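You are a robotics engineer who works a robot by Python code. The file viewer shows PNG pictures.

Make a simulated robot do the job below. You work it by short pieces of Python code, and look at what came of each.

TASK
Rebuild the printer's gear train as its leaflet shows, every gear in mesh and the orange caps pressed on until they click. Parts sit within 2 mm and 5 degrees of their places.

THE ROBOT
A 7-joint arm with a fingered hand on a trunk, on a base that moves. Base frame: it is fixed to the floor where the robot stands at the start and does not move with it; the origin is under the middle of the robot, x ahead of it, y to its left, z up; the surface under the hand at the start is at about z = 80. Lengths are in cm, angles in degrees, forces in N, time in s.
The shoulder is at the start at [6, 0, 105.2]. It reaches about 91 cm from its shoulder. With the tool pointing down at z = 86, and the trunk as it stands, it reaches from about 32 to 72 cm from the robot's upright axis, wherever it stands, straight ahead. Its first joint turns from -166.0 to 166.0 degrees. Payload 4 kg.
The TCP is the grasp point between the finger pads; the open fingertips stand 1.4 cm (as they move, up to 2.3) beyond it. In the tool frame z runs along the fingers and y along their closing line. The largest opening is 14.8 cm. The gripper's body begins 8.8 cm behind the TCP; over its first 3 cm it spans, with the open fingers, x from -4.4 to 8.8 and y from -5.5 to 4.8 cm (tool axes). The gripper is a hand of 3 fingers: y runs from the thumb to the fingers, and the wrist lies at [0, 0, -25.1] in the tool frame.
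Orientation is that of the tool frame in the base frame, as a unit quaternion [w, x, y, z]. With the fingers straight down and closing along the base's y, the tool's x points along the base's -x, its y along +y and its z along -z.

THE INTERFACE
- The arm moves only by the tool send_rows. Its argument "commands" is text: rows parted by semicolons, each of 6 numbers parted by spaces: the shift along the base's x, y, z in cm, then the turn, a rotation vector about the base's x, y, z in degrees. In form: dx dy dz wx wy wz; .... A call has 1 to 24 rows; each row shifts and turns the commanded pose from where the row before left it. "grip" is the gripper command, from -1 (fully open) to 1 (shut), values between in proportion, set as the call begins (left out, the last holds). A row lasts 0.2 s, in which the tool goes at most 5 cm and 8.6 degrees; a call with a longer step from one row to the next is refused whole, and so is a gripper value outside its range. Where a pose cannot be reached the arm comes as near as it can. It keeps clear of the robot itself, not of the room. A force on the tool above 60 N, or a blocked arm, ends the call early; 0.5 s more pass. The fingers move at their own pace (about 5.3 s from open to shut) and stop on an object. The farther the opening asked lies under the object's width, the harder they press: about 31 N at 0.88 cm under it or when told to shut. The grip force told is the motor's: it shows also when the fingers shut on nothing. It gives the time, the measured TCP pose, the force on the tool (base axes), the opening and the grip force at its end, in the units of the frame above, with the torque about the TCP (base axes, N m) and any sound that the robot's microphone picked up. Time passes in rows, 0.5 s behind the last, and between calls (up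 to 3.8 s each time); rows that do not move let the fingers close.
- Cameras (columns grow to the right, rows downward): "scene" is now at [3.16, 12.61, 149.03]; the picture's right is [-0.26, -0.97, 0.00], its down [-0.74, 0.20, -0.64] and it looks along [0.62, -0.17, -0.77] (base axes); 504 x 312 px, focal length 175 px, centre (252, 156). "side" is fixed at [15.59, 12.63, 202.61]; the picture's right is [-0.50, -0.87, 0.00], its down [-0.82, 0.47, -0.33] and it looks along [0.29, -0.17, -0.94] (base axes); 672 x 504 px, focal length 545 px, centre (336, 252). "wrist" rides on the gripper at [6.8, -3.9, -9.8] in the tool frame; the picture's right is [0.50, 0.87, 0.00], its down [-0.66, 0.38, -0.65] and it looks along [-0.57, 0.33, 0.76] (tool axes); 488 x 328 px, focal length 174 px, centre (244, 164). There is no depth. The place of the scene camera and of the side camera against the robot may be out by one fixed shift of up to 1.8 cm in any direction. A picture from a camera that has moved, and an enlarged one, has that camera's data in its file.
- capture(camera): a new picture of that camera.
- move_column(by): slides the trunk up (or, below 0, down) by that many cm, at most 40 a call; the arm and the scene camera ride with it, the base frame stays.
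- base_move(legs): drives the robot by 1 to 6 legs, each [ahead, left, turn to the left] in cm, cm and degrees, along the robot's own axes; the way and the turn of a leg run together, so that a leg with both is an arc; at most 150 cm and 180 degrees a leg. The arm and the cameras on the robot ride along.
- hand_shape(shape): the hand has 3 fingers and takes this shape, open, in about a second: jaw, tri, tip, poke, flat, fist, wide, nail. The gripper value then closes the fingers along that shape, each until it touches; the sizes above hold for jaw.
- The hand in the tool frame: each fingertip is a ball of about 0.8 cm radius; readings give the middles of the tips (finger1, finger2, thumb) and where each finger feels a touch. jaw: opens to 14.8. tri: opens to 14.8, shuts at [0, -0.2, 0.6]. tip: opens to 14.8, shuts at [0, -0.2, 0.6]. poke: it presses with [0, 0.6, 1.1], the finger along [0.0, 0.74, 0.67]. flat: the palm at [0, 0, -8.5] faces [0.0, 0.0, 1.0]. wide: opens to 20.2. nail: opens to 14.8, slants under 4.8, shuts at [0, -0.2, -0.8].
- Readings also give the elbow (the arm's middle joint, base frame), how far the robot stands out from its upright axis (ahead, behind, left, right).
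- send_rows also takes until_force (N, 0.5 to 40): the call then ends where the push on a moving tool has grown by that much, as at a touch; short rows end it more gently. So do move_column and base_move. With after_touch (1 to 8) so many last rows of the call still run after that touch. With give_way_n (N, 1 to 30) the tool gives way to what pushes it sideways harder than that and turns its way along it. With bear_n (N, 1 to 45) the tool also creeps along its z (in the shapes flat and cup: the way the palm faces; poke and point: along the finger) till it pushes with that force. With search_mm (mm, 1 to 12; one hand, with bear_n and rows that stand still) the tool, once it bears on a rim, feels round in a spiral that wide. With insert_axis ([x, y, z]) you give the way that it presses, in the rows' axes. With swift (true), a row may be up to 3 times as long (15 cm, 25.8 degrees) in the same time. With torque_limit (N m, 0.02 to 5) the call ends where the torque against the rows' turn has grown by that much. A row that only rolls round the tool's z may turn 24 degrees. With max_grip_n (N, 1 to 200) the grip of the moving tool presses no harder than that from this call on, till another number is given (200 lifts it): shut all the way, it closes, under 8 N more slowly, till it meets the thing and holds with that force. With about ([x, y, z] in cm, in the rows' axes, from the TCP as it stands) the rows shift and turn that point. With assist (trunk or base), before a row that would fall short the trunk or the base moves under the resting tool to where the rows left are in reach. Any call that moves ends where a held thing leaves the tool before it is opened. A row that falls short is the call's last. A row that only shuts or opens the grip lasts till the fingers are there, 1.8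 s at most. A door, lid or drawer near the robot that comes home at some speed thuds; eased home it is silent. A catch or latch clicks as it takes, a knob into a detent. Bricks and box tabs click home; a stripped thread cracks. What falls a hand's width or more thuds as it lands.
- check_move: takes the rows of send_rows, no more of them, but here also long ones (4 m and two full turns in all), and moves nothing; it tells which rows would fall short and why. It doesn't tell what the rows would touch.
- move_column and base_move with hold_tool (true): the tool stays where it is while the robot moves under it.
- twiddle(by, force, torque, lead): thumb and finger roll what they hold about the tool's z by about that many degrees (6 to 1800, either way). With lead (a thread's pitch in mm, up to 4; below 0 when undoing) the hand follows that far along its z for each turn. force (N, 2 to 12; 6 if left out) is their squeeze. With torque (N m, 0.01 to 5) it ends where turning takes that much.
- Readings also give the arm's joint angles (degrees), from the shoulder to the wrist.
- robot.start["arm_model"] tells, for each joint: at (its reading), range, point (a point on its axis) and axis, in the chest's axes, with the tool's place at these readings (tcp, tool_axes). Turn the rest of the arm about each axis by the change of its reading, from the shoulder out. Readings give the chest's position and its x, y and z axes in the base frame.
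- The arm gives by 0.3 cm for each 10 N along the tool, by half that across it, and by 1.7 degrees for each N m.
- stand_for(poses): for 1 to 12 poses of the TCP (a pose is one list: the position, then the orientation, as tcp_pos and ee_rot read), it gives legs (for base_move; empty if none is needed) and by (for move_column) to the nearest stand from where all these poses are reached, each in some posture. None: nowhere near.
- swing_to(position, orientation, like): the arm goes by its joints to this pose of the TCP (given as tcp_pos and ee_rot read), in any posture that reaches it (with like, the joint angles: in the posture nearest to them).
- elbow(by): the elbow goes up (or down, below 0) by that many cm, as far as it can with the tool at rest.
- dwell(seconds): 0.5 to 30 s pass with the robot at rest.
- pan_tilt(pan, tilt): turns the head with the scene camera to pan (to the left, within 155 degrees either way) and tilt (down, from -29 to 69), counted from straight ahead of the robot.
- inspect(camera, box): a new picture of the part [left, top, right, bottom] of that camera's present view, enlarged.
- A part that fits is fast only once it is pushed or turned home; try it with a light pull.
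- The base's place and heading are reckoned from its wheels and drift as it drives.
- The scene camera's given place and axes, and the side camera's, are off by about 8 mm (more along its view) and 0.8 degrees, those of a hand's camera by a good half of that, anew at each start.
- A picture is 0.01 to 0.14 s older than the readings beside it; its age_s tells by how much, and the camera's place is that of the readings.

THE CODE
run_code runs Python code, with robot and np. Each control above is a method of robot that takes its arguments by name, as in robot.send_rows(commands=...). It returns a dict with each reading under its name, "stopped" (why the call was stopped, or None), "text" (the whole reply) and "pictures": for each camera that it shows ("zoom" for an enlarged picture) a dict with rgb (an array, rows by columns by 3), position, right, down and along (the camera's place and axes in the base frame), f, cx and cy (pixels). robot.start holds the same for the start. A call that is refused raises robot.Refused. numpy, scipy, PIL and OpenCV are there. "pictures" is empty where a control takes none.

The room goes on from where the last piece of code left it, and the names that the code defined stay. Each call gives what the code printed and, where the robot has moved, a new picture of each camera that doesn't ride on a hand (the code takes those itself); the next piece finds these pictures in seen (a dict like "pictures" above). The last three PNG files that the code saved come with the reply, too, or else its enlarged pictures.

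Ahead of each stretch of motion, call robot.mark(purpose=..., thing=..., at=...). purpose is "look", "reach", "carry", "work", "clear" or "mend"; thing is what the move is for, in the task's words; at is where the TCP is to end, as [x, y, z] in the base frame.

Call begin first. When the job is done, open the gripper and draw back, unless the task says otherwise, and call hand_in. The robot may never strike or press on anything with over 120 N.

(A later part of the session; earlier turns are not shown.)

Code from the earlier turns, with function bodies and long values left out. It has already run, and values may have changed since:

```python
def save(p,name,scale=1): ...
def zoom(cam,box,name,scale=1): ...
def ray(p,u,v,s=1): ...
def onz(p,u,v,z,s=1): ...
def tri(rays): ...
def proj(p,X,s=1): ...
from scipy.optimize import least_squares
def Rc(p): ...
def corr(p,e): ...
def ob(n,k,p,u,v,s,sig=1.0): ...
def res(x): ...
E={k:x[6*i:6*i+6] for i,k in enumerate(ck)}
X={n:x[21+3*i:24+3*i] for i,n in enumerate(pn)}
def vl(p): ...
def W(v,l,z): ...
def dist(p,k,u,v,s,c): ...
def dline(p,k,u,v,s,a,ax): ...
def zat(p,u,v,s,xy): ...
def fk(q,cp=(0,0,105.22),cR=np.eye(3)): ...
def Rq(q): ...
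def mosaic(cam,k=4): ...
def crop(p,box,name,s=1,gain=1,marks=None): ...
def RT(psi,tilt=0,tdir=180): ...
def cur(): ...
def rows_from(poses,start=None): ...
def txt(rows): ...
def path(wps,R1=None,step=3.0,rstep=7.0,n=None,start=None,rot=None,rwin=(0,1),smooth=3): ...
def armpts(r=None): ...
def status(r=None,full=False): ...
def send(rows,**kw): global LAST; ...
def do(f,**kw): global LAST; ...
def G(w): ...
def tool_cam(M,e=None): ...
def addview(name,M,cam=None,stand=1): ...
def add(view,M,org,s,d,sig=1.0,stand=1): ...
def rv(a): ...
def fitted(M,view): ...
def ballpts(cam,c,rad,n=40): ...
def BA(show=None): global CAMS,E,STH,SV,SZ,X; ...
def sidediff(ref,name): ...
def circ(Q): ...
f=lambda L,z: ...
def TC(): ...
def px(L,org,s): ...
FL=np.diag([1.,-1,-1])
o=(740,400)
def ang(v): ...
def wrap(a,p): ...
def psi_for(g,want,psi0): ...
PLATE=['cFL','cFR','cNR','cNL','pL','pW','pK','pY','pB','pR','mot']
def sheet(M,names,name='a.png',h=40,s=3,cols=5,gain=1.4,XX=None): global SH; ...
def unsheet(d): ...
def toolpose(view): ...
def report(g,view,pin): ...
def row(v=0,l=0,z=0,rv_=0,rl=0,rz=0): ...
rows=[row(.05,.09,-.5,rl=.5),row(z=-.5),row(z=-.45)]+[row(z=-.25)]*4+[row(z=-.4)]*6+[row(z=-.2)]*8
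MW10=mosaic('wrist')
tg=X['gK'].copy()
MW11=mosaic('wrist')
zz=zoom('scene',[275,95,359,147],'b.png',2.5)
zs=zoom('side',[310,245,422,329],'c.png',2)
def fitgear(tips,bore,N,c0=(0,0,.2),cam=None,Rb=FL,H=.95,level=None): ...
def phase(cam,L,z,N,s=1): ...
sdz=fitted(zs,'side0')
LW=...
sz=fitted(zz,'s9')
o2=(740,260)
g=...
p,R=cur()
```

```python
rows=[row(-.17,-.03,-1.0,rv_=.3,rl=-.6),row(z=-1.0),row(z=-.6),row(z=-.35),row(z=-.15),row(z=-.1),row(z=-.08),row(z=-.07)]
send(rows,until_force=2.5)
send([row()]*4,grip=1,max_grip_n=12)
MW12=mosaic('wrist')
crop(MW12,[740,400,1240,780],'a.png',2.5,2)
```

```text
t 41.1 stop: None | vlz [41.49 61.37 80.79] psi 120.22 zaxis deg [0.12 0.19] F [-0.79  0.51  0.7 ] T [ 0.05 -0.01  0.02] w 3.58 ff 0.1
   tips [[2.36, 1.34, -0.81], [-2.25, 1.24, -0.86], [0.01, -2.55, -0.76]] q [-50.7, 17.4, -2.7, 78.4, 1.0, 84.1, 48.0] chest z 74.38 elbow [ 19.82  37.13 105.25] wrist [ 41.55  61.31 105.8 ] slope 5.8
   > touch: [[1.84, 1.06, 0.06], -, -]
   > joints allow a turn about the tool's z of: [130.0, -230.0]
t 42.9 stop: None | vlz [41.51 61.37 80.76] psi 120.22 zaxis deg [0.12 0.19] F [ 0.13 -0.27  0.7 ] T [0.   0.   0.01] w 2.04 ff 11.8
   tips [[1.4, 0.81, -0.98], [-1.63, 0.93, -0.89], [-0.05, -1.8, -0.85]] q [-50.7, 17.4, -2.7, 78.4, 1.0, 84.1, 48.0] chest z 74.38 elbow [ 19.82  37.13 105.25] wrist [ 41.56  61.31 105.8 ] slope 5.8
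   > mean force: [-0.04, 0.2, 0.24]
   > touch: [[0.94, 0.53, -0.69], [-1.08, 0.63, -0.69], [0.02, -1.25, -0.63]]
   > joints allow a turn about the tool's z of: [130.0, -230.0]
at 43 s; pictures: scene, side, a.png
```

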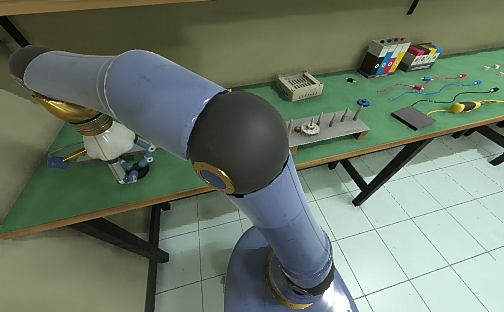

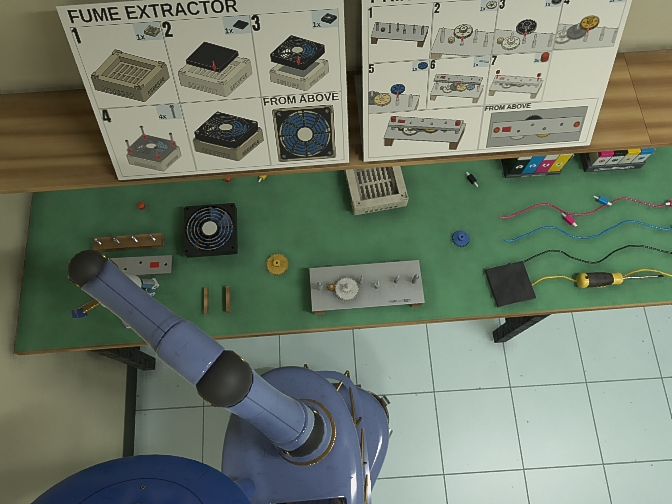

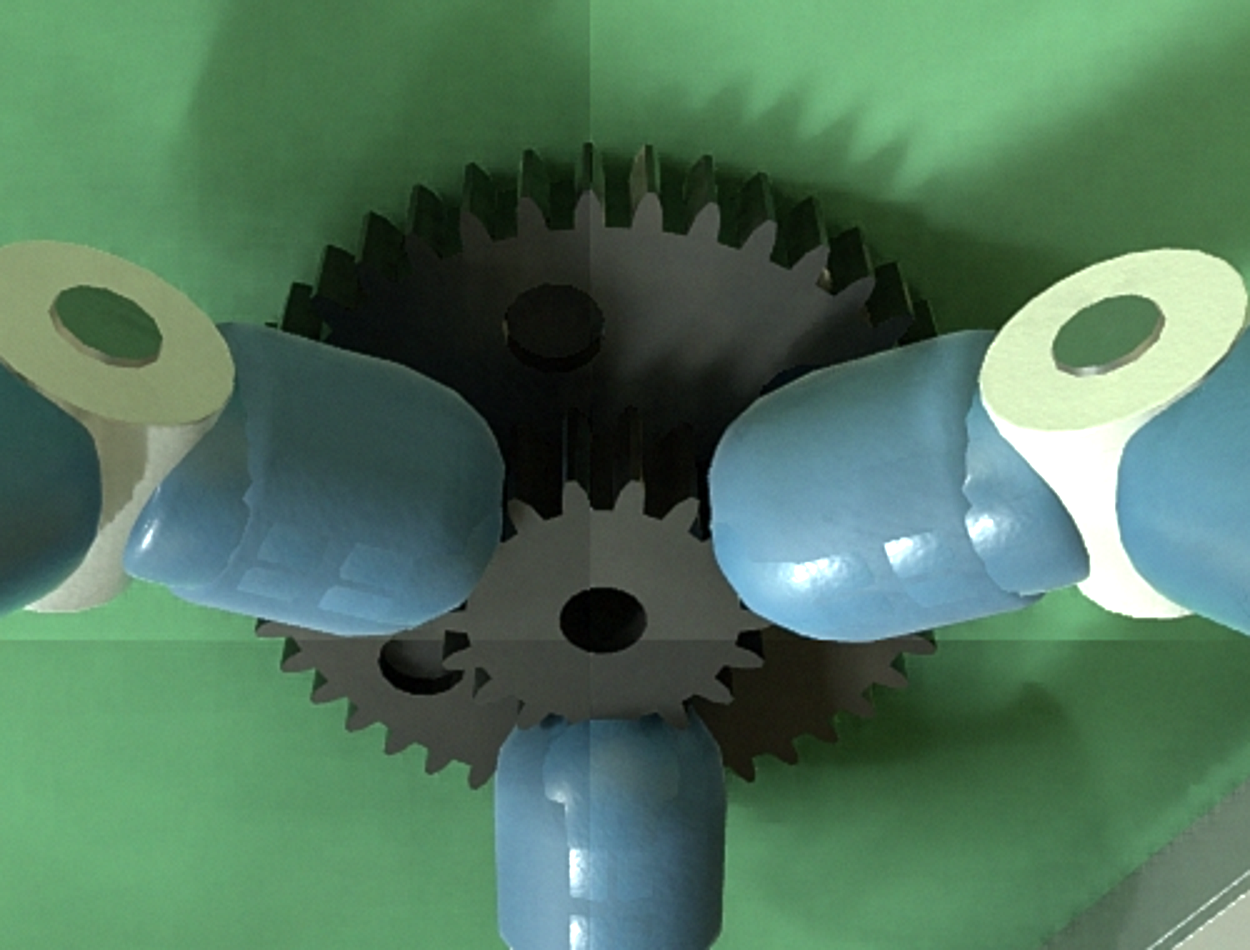

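```python
gK=fitgear(px([(589,190),(526,196),(465,210),(652,193),(714,202),(773,220),(827,245),(874,277),(257,634),(282,670),(313,702),(348,730),(388,754),(430,773),(475,788),(752,781),(796,763),(836,741),(873,715),(908,685),(936,650)],o,2.5),px((603,620),o,2.5),44)
psi=psi_for(gK,112.0,120); print(psi)
tg=X['pK']-RT(psi)@gK['c']; tg[2]=90.4
robot.mark(purpose='carry',thing='black gear',at=[float(tg[0]),float(tg[1]),85.6])
send(path([W(41.5,61,88),W(41.4,36,92),W(41.4,18,91.5),tg],RT(psi),n=20))
MW13=mosaic('wrist')
crop(MW13,[0,0,1952,1312],'a.png',.7,1.2,proj(corr(MW13,E['wrist']),[X[n] for n in PLATE]))
crop(MW13,[740,300,1240,780],'b.png',2.5,1.5)
zz=zoom('scene',[285,88,369,140],'c.png',2.5)
```

```text
gear centre(disc top) [-0.06  0.02  0.01] tilt [-0.16 -0.4 ] phase 7.33 rms 0.45
118.30652455846356
t 47.3 stop: None | vlz [41.42 10.27 90.27] psi 118.41 zaxis deg [0.28 0.23] F [-0.17  0.36 -0.9 ] T [ 0.02 -0.01 -0.01] w 2.03 ff 11.5
   tips [[1.49, 0.77, -0.86], [-1.56, 0.77, -0.87], [-0.05, -1.8, -0.85]] q [-13.8, -2.5, -40.7, 85.5, -1.3, 96.3, -25.1] chest z 74.38 elbow [ 13.21  24.42 108.26] wrist [ 41.34  10.17 115.38] slope -6.4
   > touch: [[0.97, 0.64, -0.42], [-1.08, 0.59, -0.38], [-0.05, -1.27, -0.28]]
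   > joints allow a turn about the tool's z of: [190.0, -150.0]
at 47 s; pictures: scene, side, a.png, b.png, c.png
```

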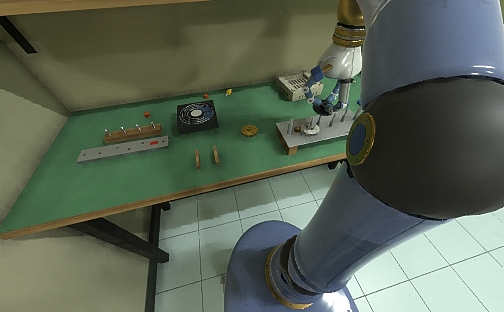

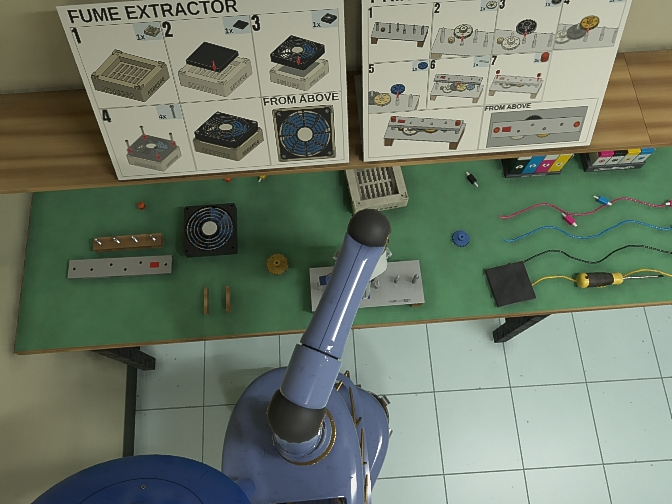

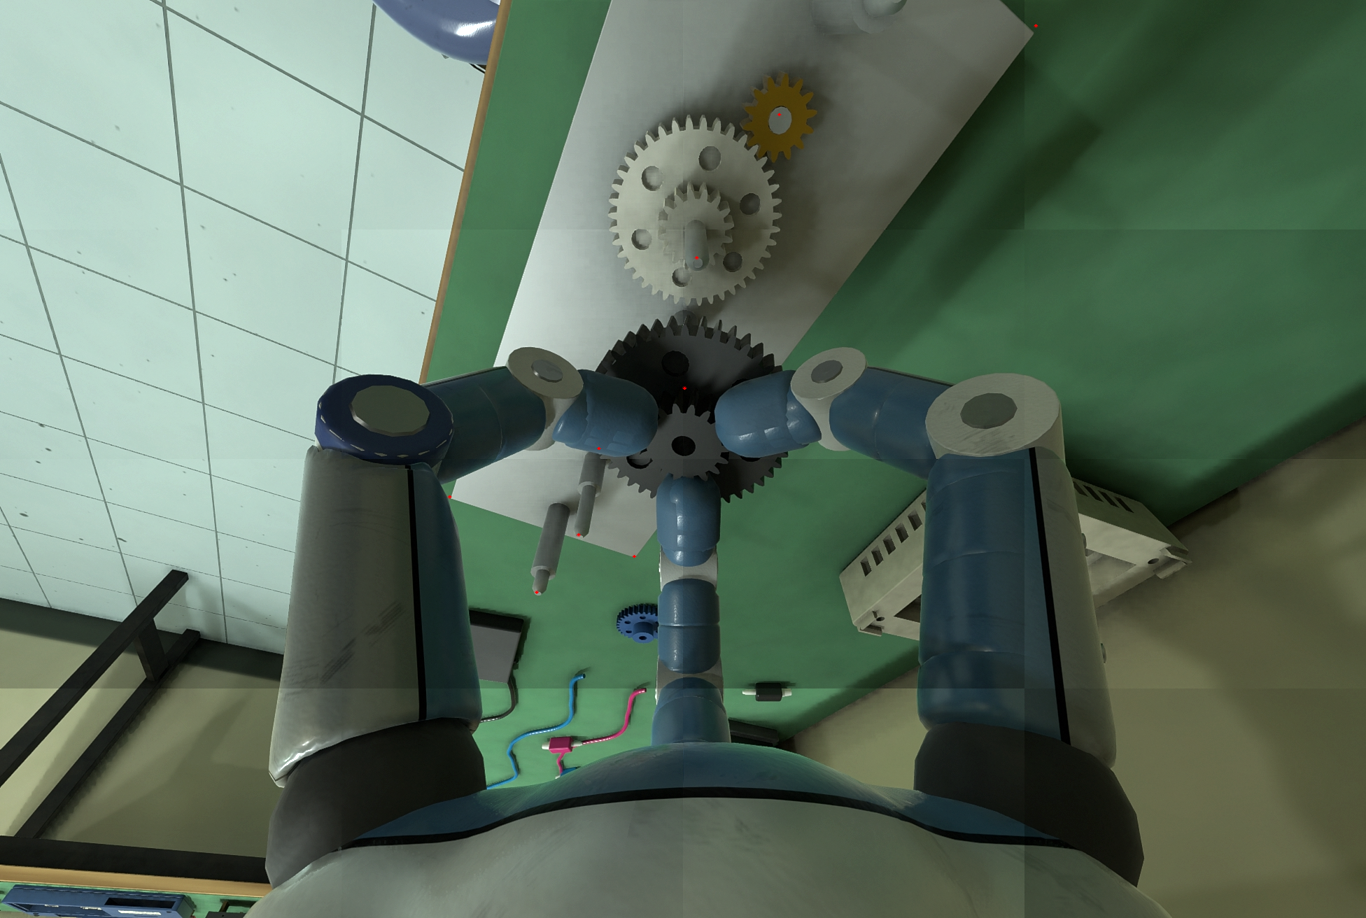

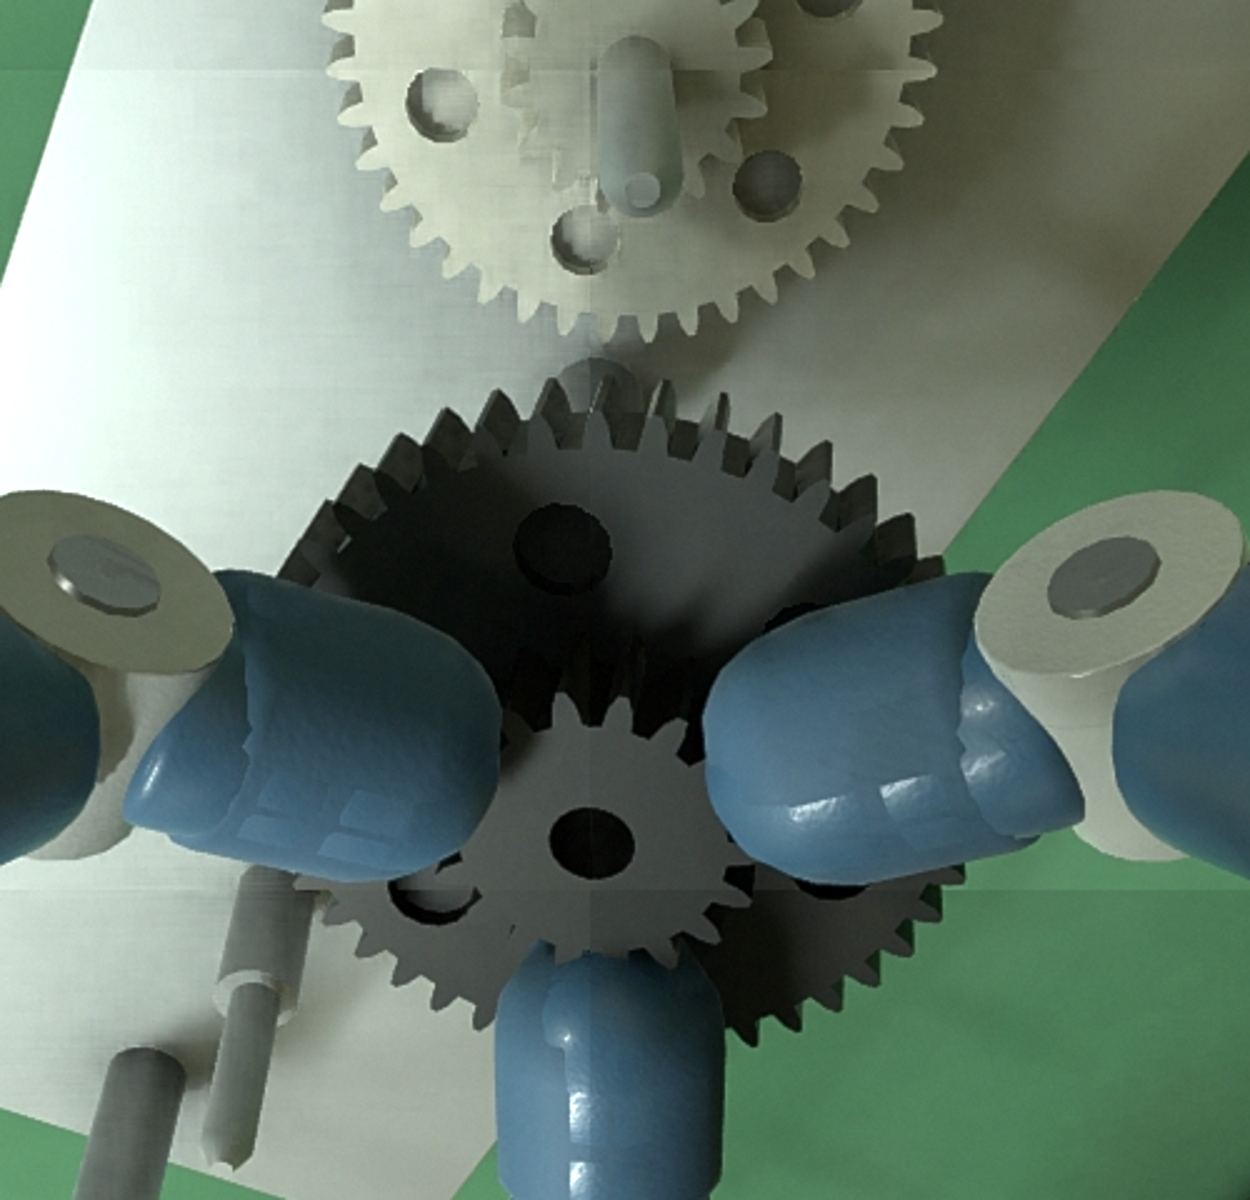

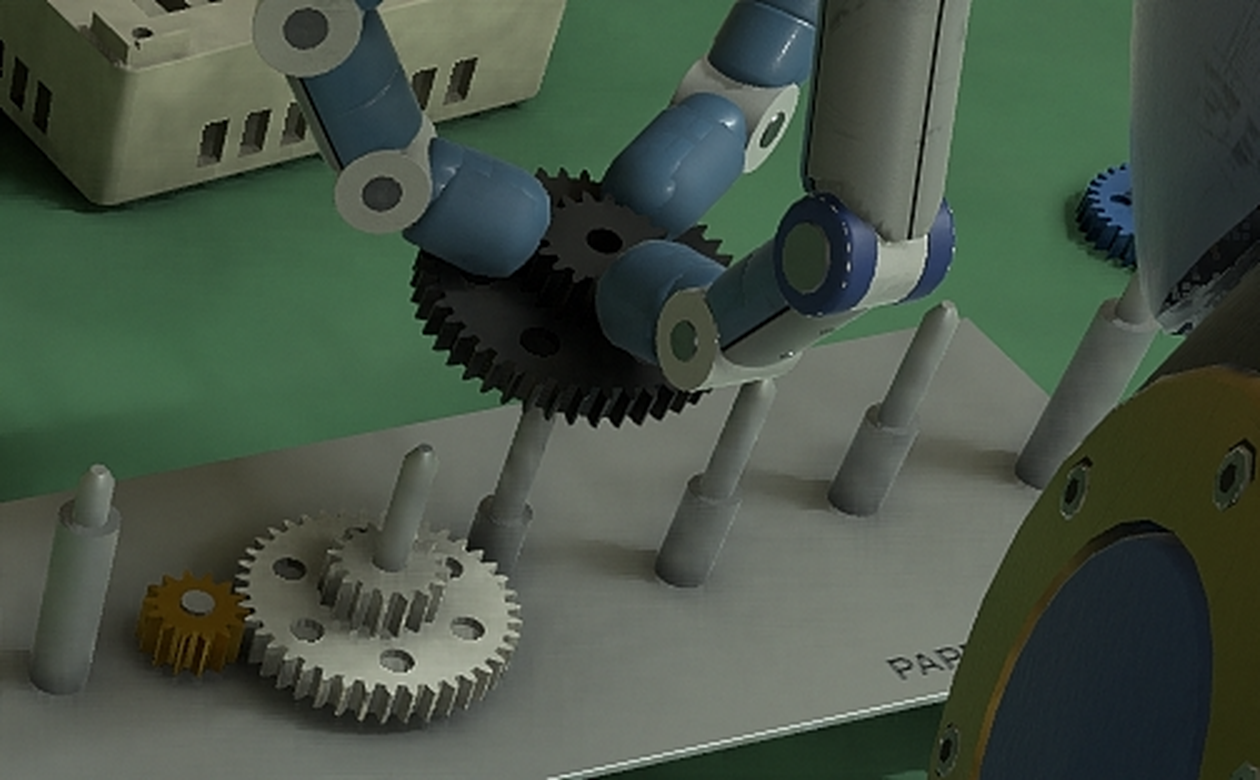

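```python
o3=(740,300)
gK2=fitgear(px([(596,412),(537,417),(480,430),(657,416),(717,430),(775,451),(828,481),(294,886),(324,923),(358,956),(394,985),(435,1010),(478,1031),(753,1047),(797,1031),(836,1009),(873,982),(907,953),(936,917),(961,877)],o3,2.5),px((592,843),o3,2.5),44)
p,R=cur(); print(np.degrees(vl(R@gK2['R'][:,2])))
sheet(MW13,['cFL','cNR','cFR','pR','pB','mot','gB','pW'])
crop(MW13,[800,420,1160,740],'b.png',3.5,3,proj(TC(),gK2['tips']))
```

```text
gear centre(disc top) [-0.11  0.08  0.29] tilt [-8.95 -1.81] phase 7.17 rms 0.51
[-9.14  1.82 56.53]
at 47 s; pictures: a.png, b.png
```

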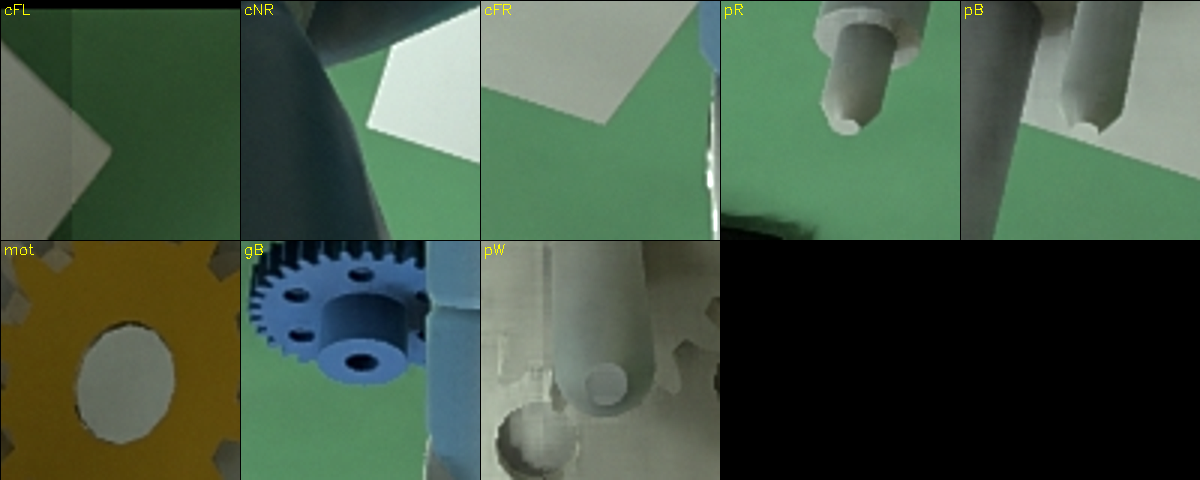

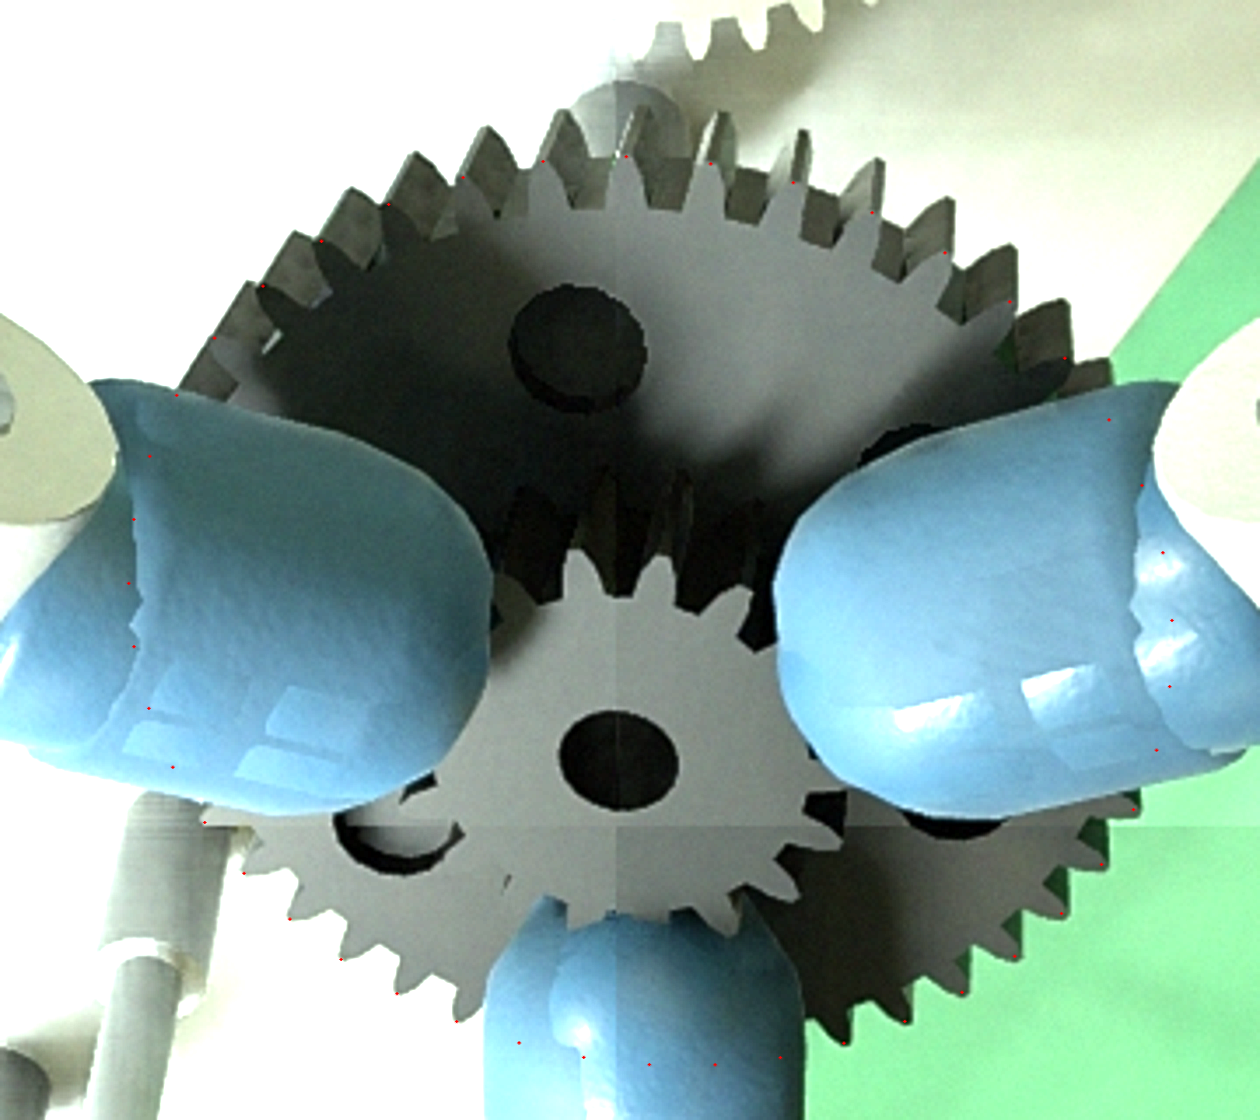

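```python
add('w13',MW13,(0,0),1,unsheet(dict(cFL=(112,151),cNR=(367,127),cFR=(606,125),pR=(845,128),pB=(1085,130),mot=(126,384),gB=(361,362),pW=(606,384))))
zz['cam']='scene'; add('s13',zz,(0,0),2.5,dict(cFR=(964,318),pL=(97,469),pW=(422,449),pB=(944,305),mot=(197,600),box1=(141,33)))
BA(['pW','pK','mot'])
b,Rg=report(gK2,'w13','pK'); print(112%(360/44))
w=fitted(MW13,'w13'); s=fitted(zz,'s13')
q=tri([ray(w,*px((592,843),o3,2.5)),ray(s,603,240,2.5)]); print(vl(q[0]),q[1],vl(b+1.65*Rg[:,2]))
gw=fitgear(px([(322,19),(326,70),(337,120),(356,167),(381,208),(411,246),(445,277),(481,303),(521,323),(563,336),(606,343),(649,343),(692,337),(735,323),(775,303),(813,277),(848,245),(878,209),(904,167),(924,122),(938,72),(943,19)],o3,2.5),None,40,c0=np.r_[X['pW'][:2],84.8],cam=w,Rb=np.eye(3),level=3); print(vl(gw['c']))
```

```text
{'side': array([ 0.27,  1.18,  0.93, -0.18, -0.26,  0.36]), 'scene': array([ 0.38,  0.21,  0.09, -0.24, -0.43,  0.94]), 'wrist': array([-0.11,  0.27, -0.57, -0.35, -0.14,  0.25])} sd wrist [0.02 0.02 0.05 0.06 0.1  0.12] 
shelf -25.77211465594087 [ 55.49 110.73] [0.11 0.08] drift [ 0.01  0.24 -0.08] rms 0.5389958111491151
s9 [-0.   -0.02 -0.01  0.01 -0.   -0.  ]
w13 [-0.03 -0.06 -0.06  0.02  0.01 -0.  ]
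s13 [-0.01  0.   -0.01  0.    0.   -0.  ]
outliers [('box1', 'w3', array([-2.62,  1.63])), ('pW', 'w1', array([-0.36,  2.77]))]
mot [40.62 17.1  84.98] [0.04 0.03 0.05]
pK [41.37 10.34 88.31] [0.04 0.03 0.05]
pW [39.86 13.8  88.31] [0.04 0.03 0.05]
tool by vision [41.38 10.38 90.21] read [41.42 10.27 90.27] | bore bottom [41.58 10.25 89.23] need [-0.2   0.09 -0.92] gear axis tilt deg [-9.    1.88] tooth at 5.14
5.6363636363636385
[41.25 10.38 91.  ] [0.024, 0.024] [41.32 10.3  90.86]
gear centre(disc top) [41.94 -4.6  84.87] tilt [-0.05 -0.01] phase 6.99 rms 0.22
[39.86 13.82 84.87]
at 47 s; pictures: none, as the robot has not moved
```

```python
pv,Rv=toolpose('w13'); ab=b-pv
robot.mark(purpose='carry',thing='black gear',at=[float(X['pK'][0]),float(X['pK'][1]),85.9])
send([row(-.17/3,.05/3,-.1,rv_=1.88/3,rl=3,rz=.5/3)]*3,about=[float(a) for a in ab])
MW14=mosaic('wrist')
sheet(MW14,['cFL','cNR','cFR','pR','pB','mot','gB','pW'])
crop(MW14,[800,420,1160,740],'b.png',3.5,3,proj(TC(),gK2['tips']))
zz=zoom('scene',[285,88,369,140],'c.png',2.5)
```

```text
t 48.4 stop: None | vlz [41.46 10.37 90.  ] psi 118.05 zaxis deg [-8.76  1.62] F [ 0.   0.  -0.5] T [-0.05  0.02  0.03] w 2.03 ff 12.4
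   tips [[1.49, 0.77, -0.86], [-1.56, 0.77, -0.87], [-0.05, -1.8, -0.85]] q [-11.4, 5.8, -42.4, 79.1, 0.9, 105.0, -29.1] chest z 74.38 elbow [ 17.55  25.34 107.72] wrist [ 45.21   9.66 114.96] slope -6.6
   > touch: [[0.97, 0.53, -0.35], [-1.12, 0.6, -0.39], [0.04, -1.36, -0.3]]
   > joints allow a turn about the tool's z of: [230.0, -140.0]
at 48 s; pictures: scene, side, a.png, b.png, c.png
```

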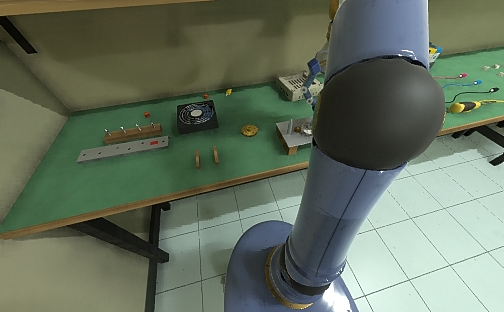

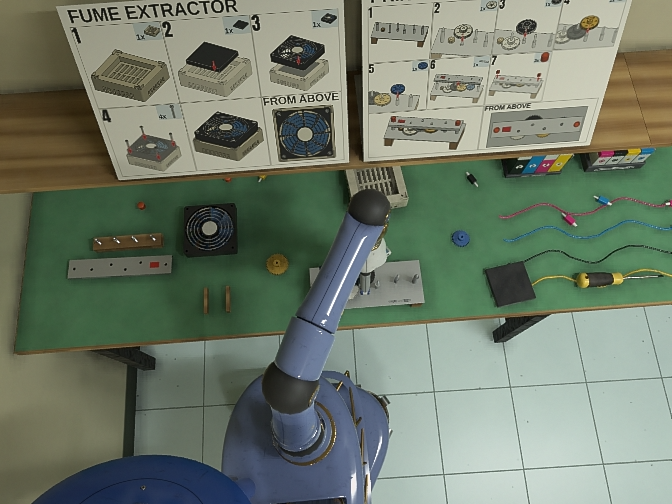

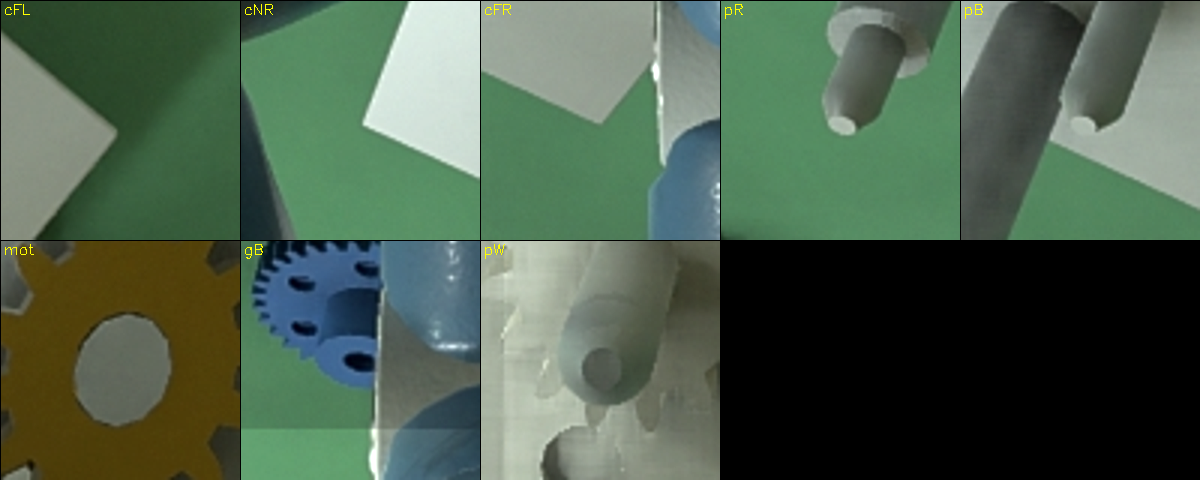

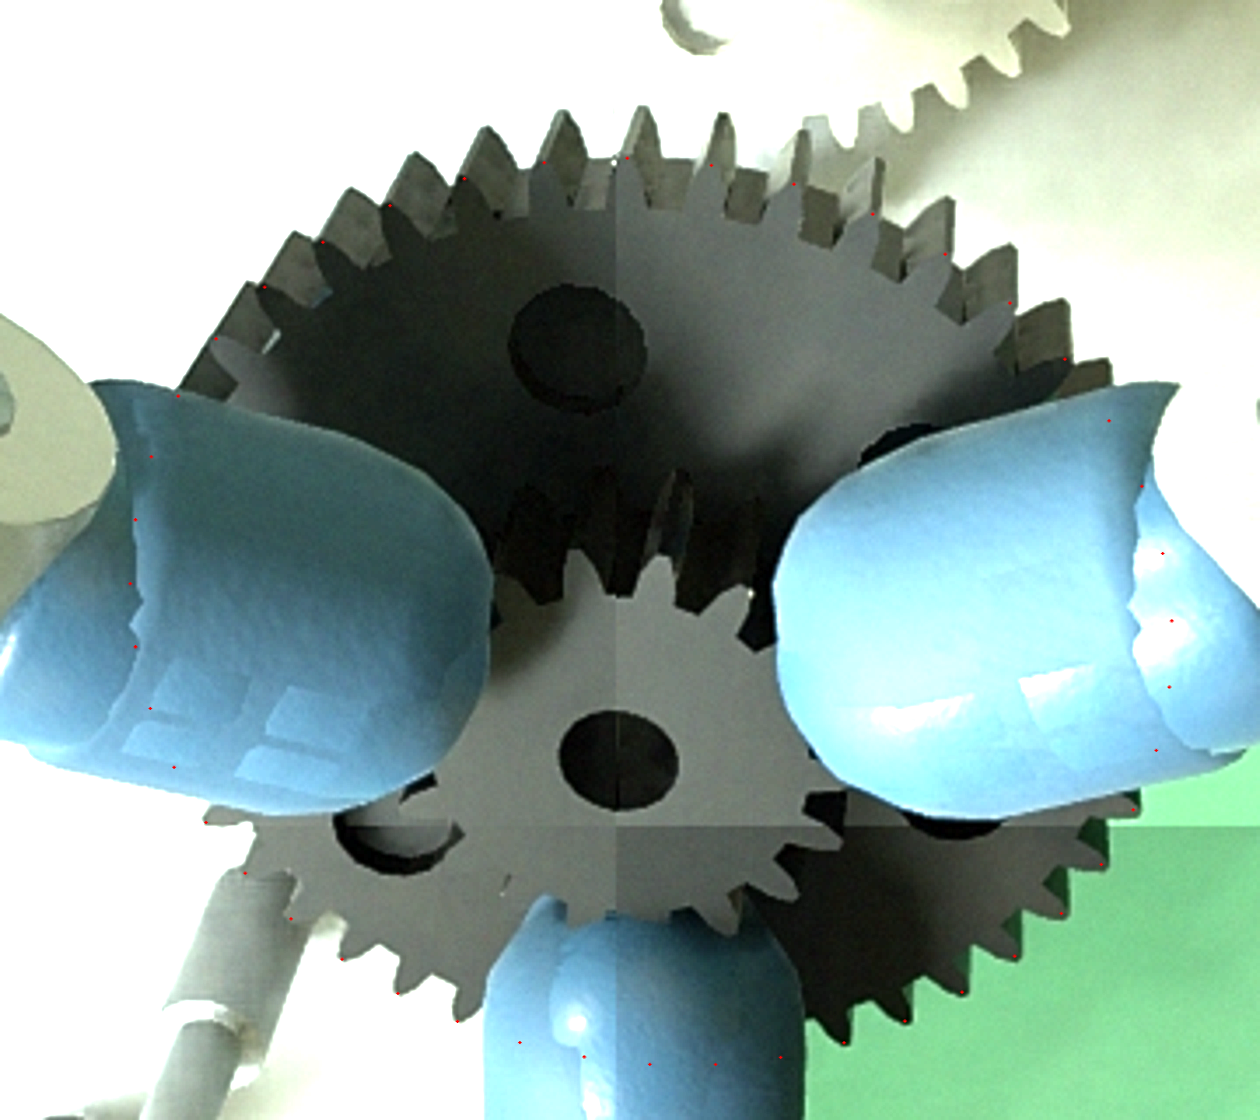

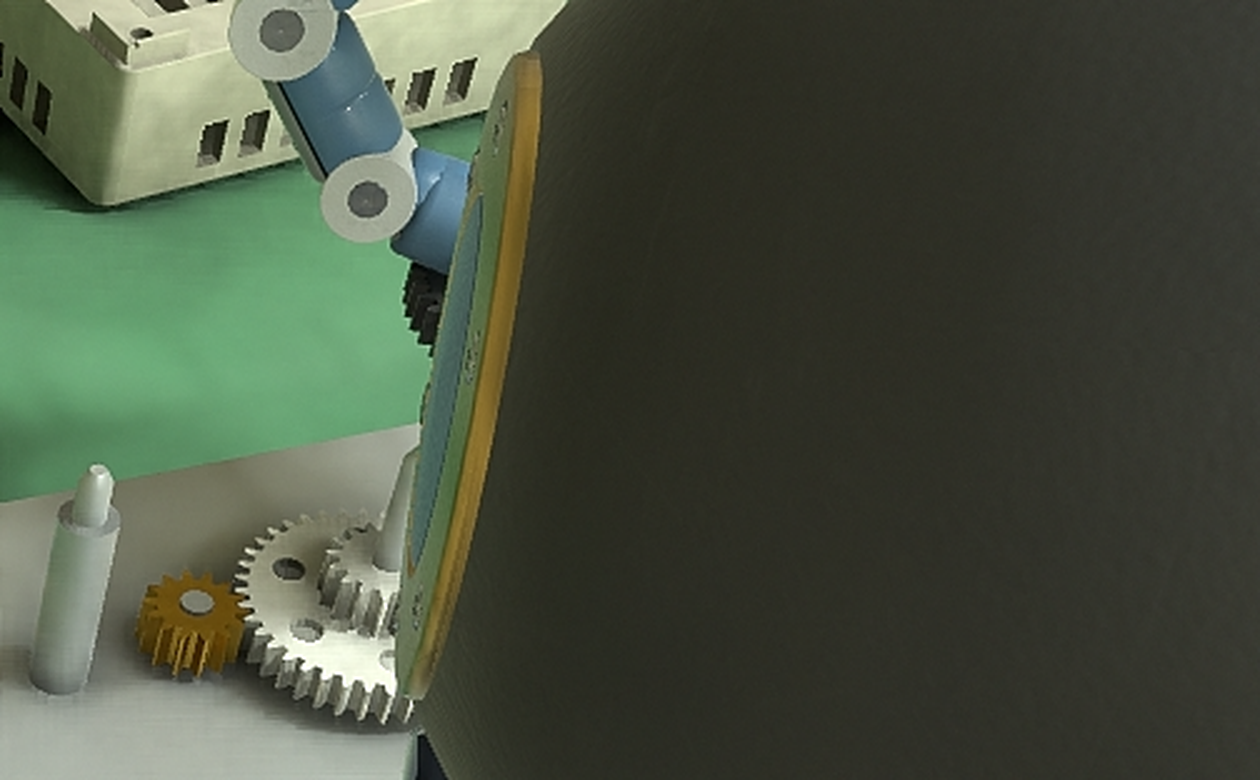

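```python
add('w14',MW14,(0,0),1,unsheet(dict(cFL=(118,132),cNR=(362,124),cFR=(600,123),pR=(842,126),pB=(1082,126),mot=(123,370),gB=(360,361),pW=(601,369))))
BA(['pK'])
b,Rg=report(gK2,'w14','pK')
```

```text
{'side': array([ 0.27,  1.18,  0.93, -0.18, -0.26,  0.37]), 'scene': array([ 0.38,  0.21,  0.09, -0.24, -0.43,  0.94]), 'wrist': array([-0.11,  0.27, -0.57, -0.36, -0.14,  0.25])} sd wrist [0.02 0.02 0.05 0.06 0.1  0.11] 
shelf -25.78082580322797 [ 55.49 110.74] [0.1  0.08] drift [ 0.01  0.24 -0.08] rms 0.5345805788653136
w13 [-0.03 -0.05 -0.05  0.02  0.01  0.  ]
s13 [-0.01  0.   -0.01  0.    0.   -0.  ]
w14 [-0.01 -0.04 -0.01  0.   -0.01 -0.  ]
outliers [('box1', 'w3', array([-2.59,  1.59])), ('pW', 'w1', array([-0.3 ,  2.78]))]
pK [41.38 10.33 88.31] [0.03 0.03 0.05]
tool by vision [41.36 10.5  90.12] read [41.46 10.37 90.  ] | bore bottom [41.4  10.4  89.12] need [-0.02 -0.06 -0.81] gear axis tilt deg [-0.21  0.5 ] tooth at 5.52
at 48 s; pictures: none, as the robot has not moved
```

```python
rows=[row(.0,-.09,-.3,rv_=.4),row(z=-.3)]+[row(z=-.25)]*4+[row(z=-.4)]*3+[row(z=-.2)]*9
send(rows,until_force=4)
MW15=mosaic('wrist')
crop(MW15,[740,200,1340,900],'a.png',1.7,1.6,proj(TC(),gK2['tips']))
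zz=zoom('scene',[275,95,359,147],'b.png',2.5)
```

```text
t 51.2 stop: stopped in row 12: the force on the tool changed by as much as was asked; the commanded pose now lies on the row's line, as far along as the tool got | vlz [41.41 10.26 87.08] psi 118.07 zaxis deg [-8.93  2.41] F [ 0.6  -1.04  0.2 ] T [ 0.   -0.01 -0.01] w 2.03 ff 12.6
   tips [[1.43, 0.77, -0.9], [-1.6, 1.0, -0.92], [-0.05, -1.8, -0.85]] q [-11.4, 5.2, -41.9, 85.1, 0.9, 100.0, -28.8] chest z 74.38 elbow [ 17.27  25.29 107.8 ] wrist [ 45.4    9.35 111.9 ] slope -1.0
   > touch: [[0.92, 0.46, -0.26], [-1.09, 0.59, -0.28], [-0.14, -1.23, -0.16]]
   > joints allow a turn about the tool's z of: [200.0, -140.0]
   > stopped in row 12: the force on the tool changed by as much as was asked; the commanded pose now lies on the row's line, as far along as the tool got
at 51 s; pictures: scene, side, a.png, b.png
```

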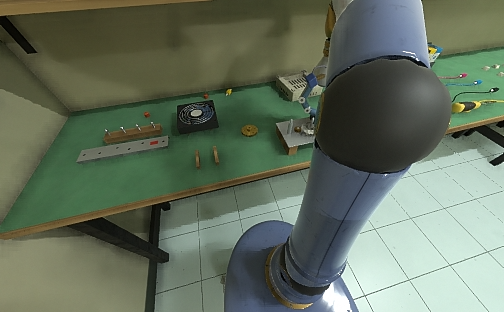

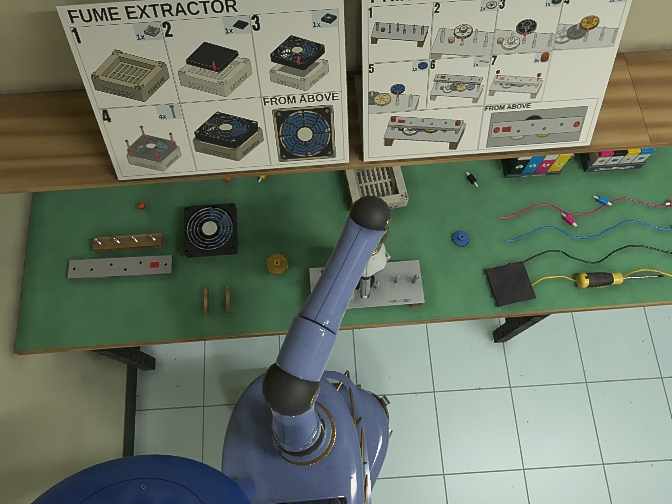

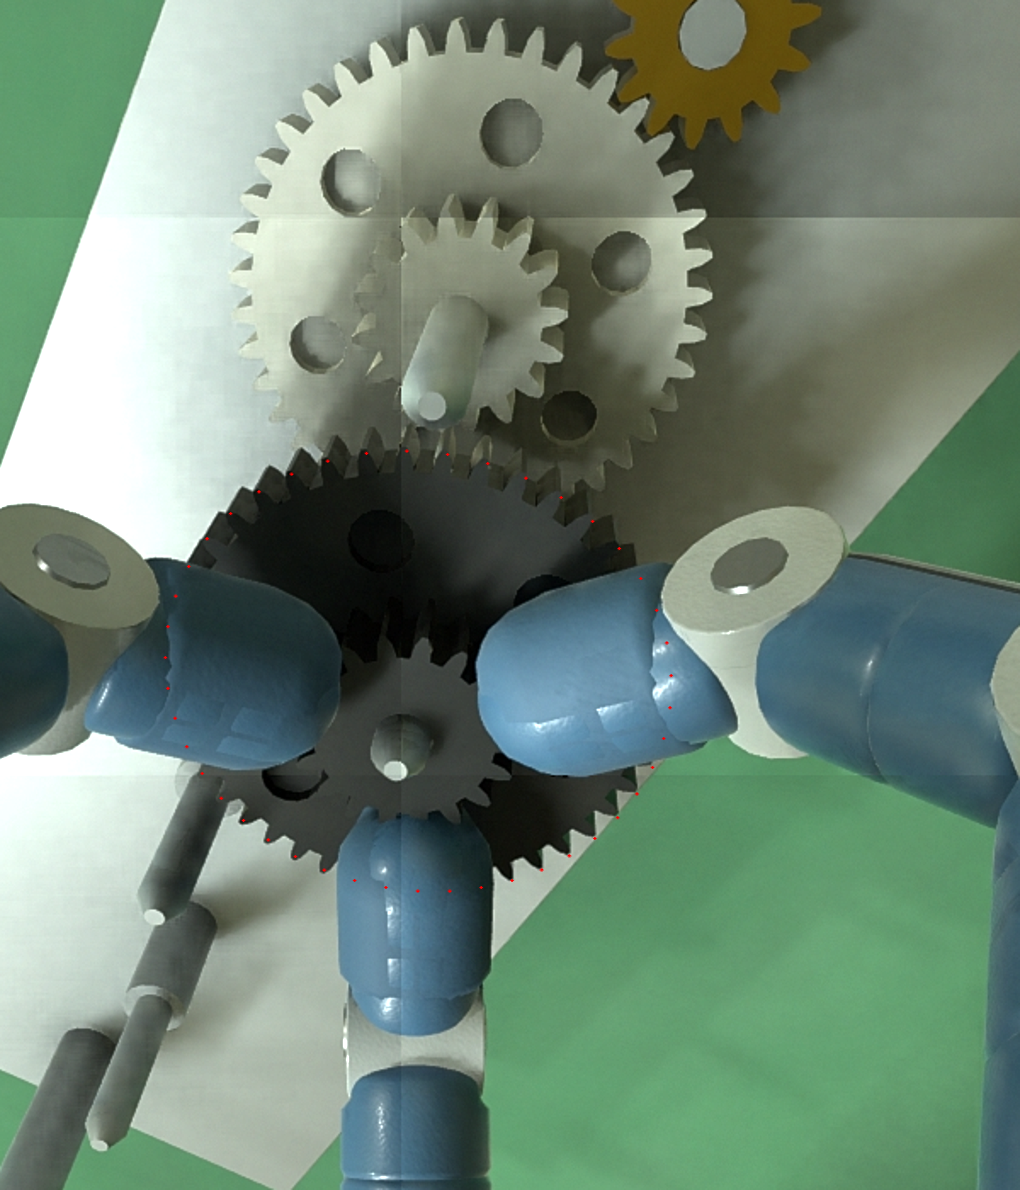

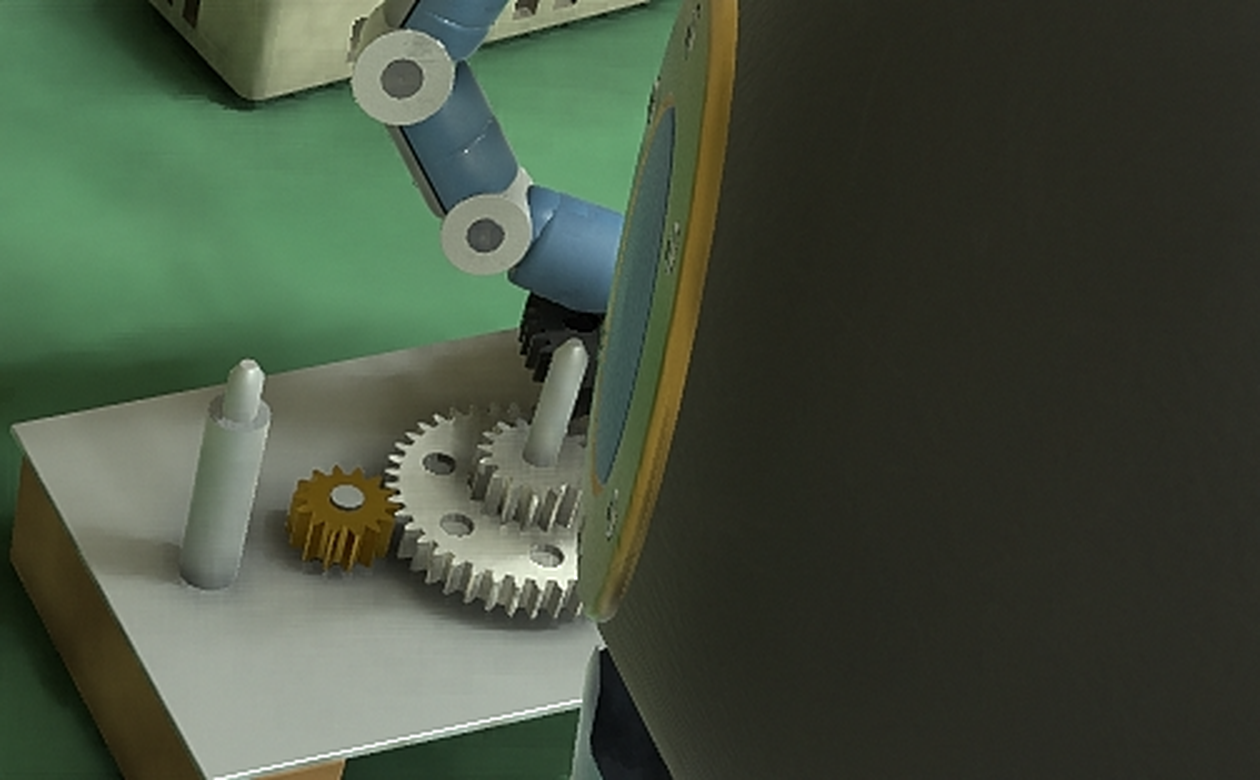

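```python
o4=(740,200)
add('w15',MW15,o4,1.7,dict(pW=(432,405),pK=(396,770),pY=(154,917),pB=(99,1145),mot=(712,33)))
BA(['pK'])
b,Rg=report(gK2,'w15','pK')
crop(MW15,[900,290,1130,520],'a.png',5,1.5)
crop(MW15,[800,420,1160,740],'b.png',3.5,3)
```

```text
{'side': array([ 0.27,  1.18,  0.92, -0.18, -0.26,  0.35]), 'scene': array([ 0.39,  0.21,  0.08, -0.25, -0.44,  0.93]), 'wrist': array([-0.11,  0.27, -0.57, -0.34, -0.13,  0.24])} sd wrist [0.02 0.02 0.04 0.05 0.1  0.11] 
shelf -25.758074618655694 [ 55.49 110.74] [0.1  0.08] drift [ 0.01  0.24 -0.08] rms 0.5335037261749618
s13 [-0.01  0.   -0.01  0.    0.   -0.  ]
w14 [-0.01 -0.04 -0.   -0.01 -0.01 -0.  ]
w15 [ 0.    0.01 -0.02  0.05  0.02 -0.01]
outliers [('box1', 'w3', array([-2.6 ,  1.62])), ('pW', 'w1', array([-0.24,  2.78]))]
pK [41.38 10.34 88.31] [0.03 0.03 0.04]
tool by vision [41.36 10.41 87.11] read [41.41 10.26 87.08] | bore bottom [41.4  10.32 86.1 ] need [-0.02  0.02  2.21] gear axis tilt deg [ 0.1  -0.14] tooth at 5.53
at 51 s; pictures: a.png, b.png
```

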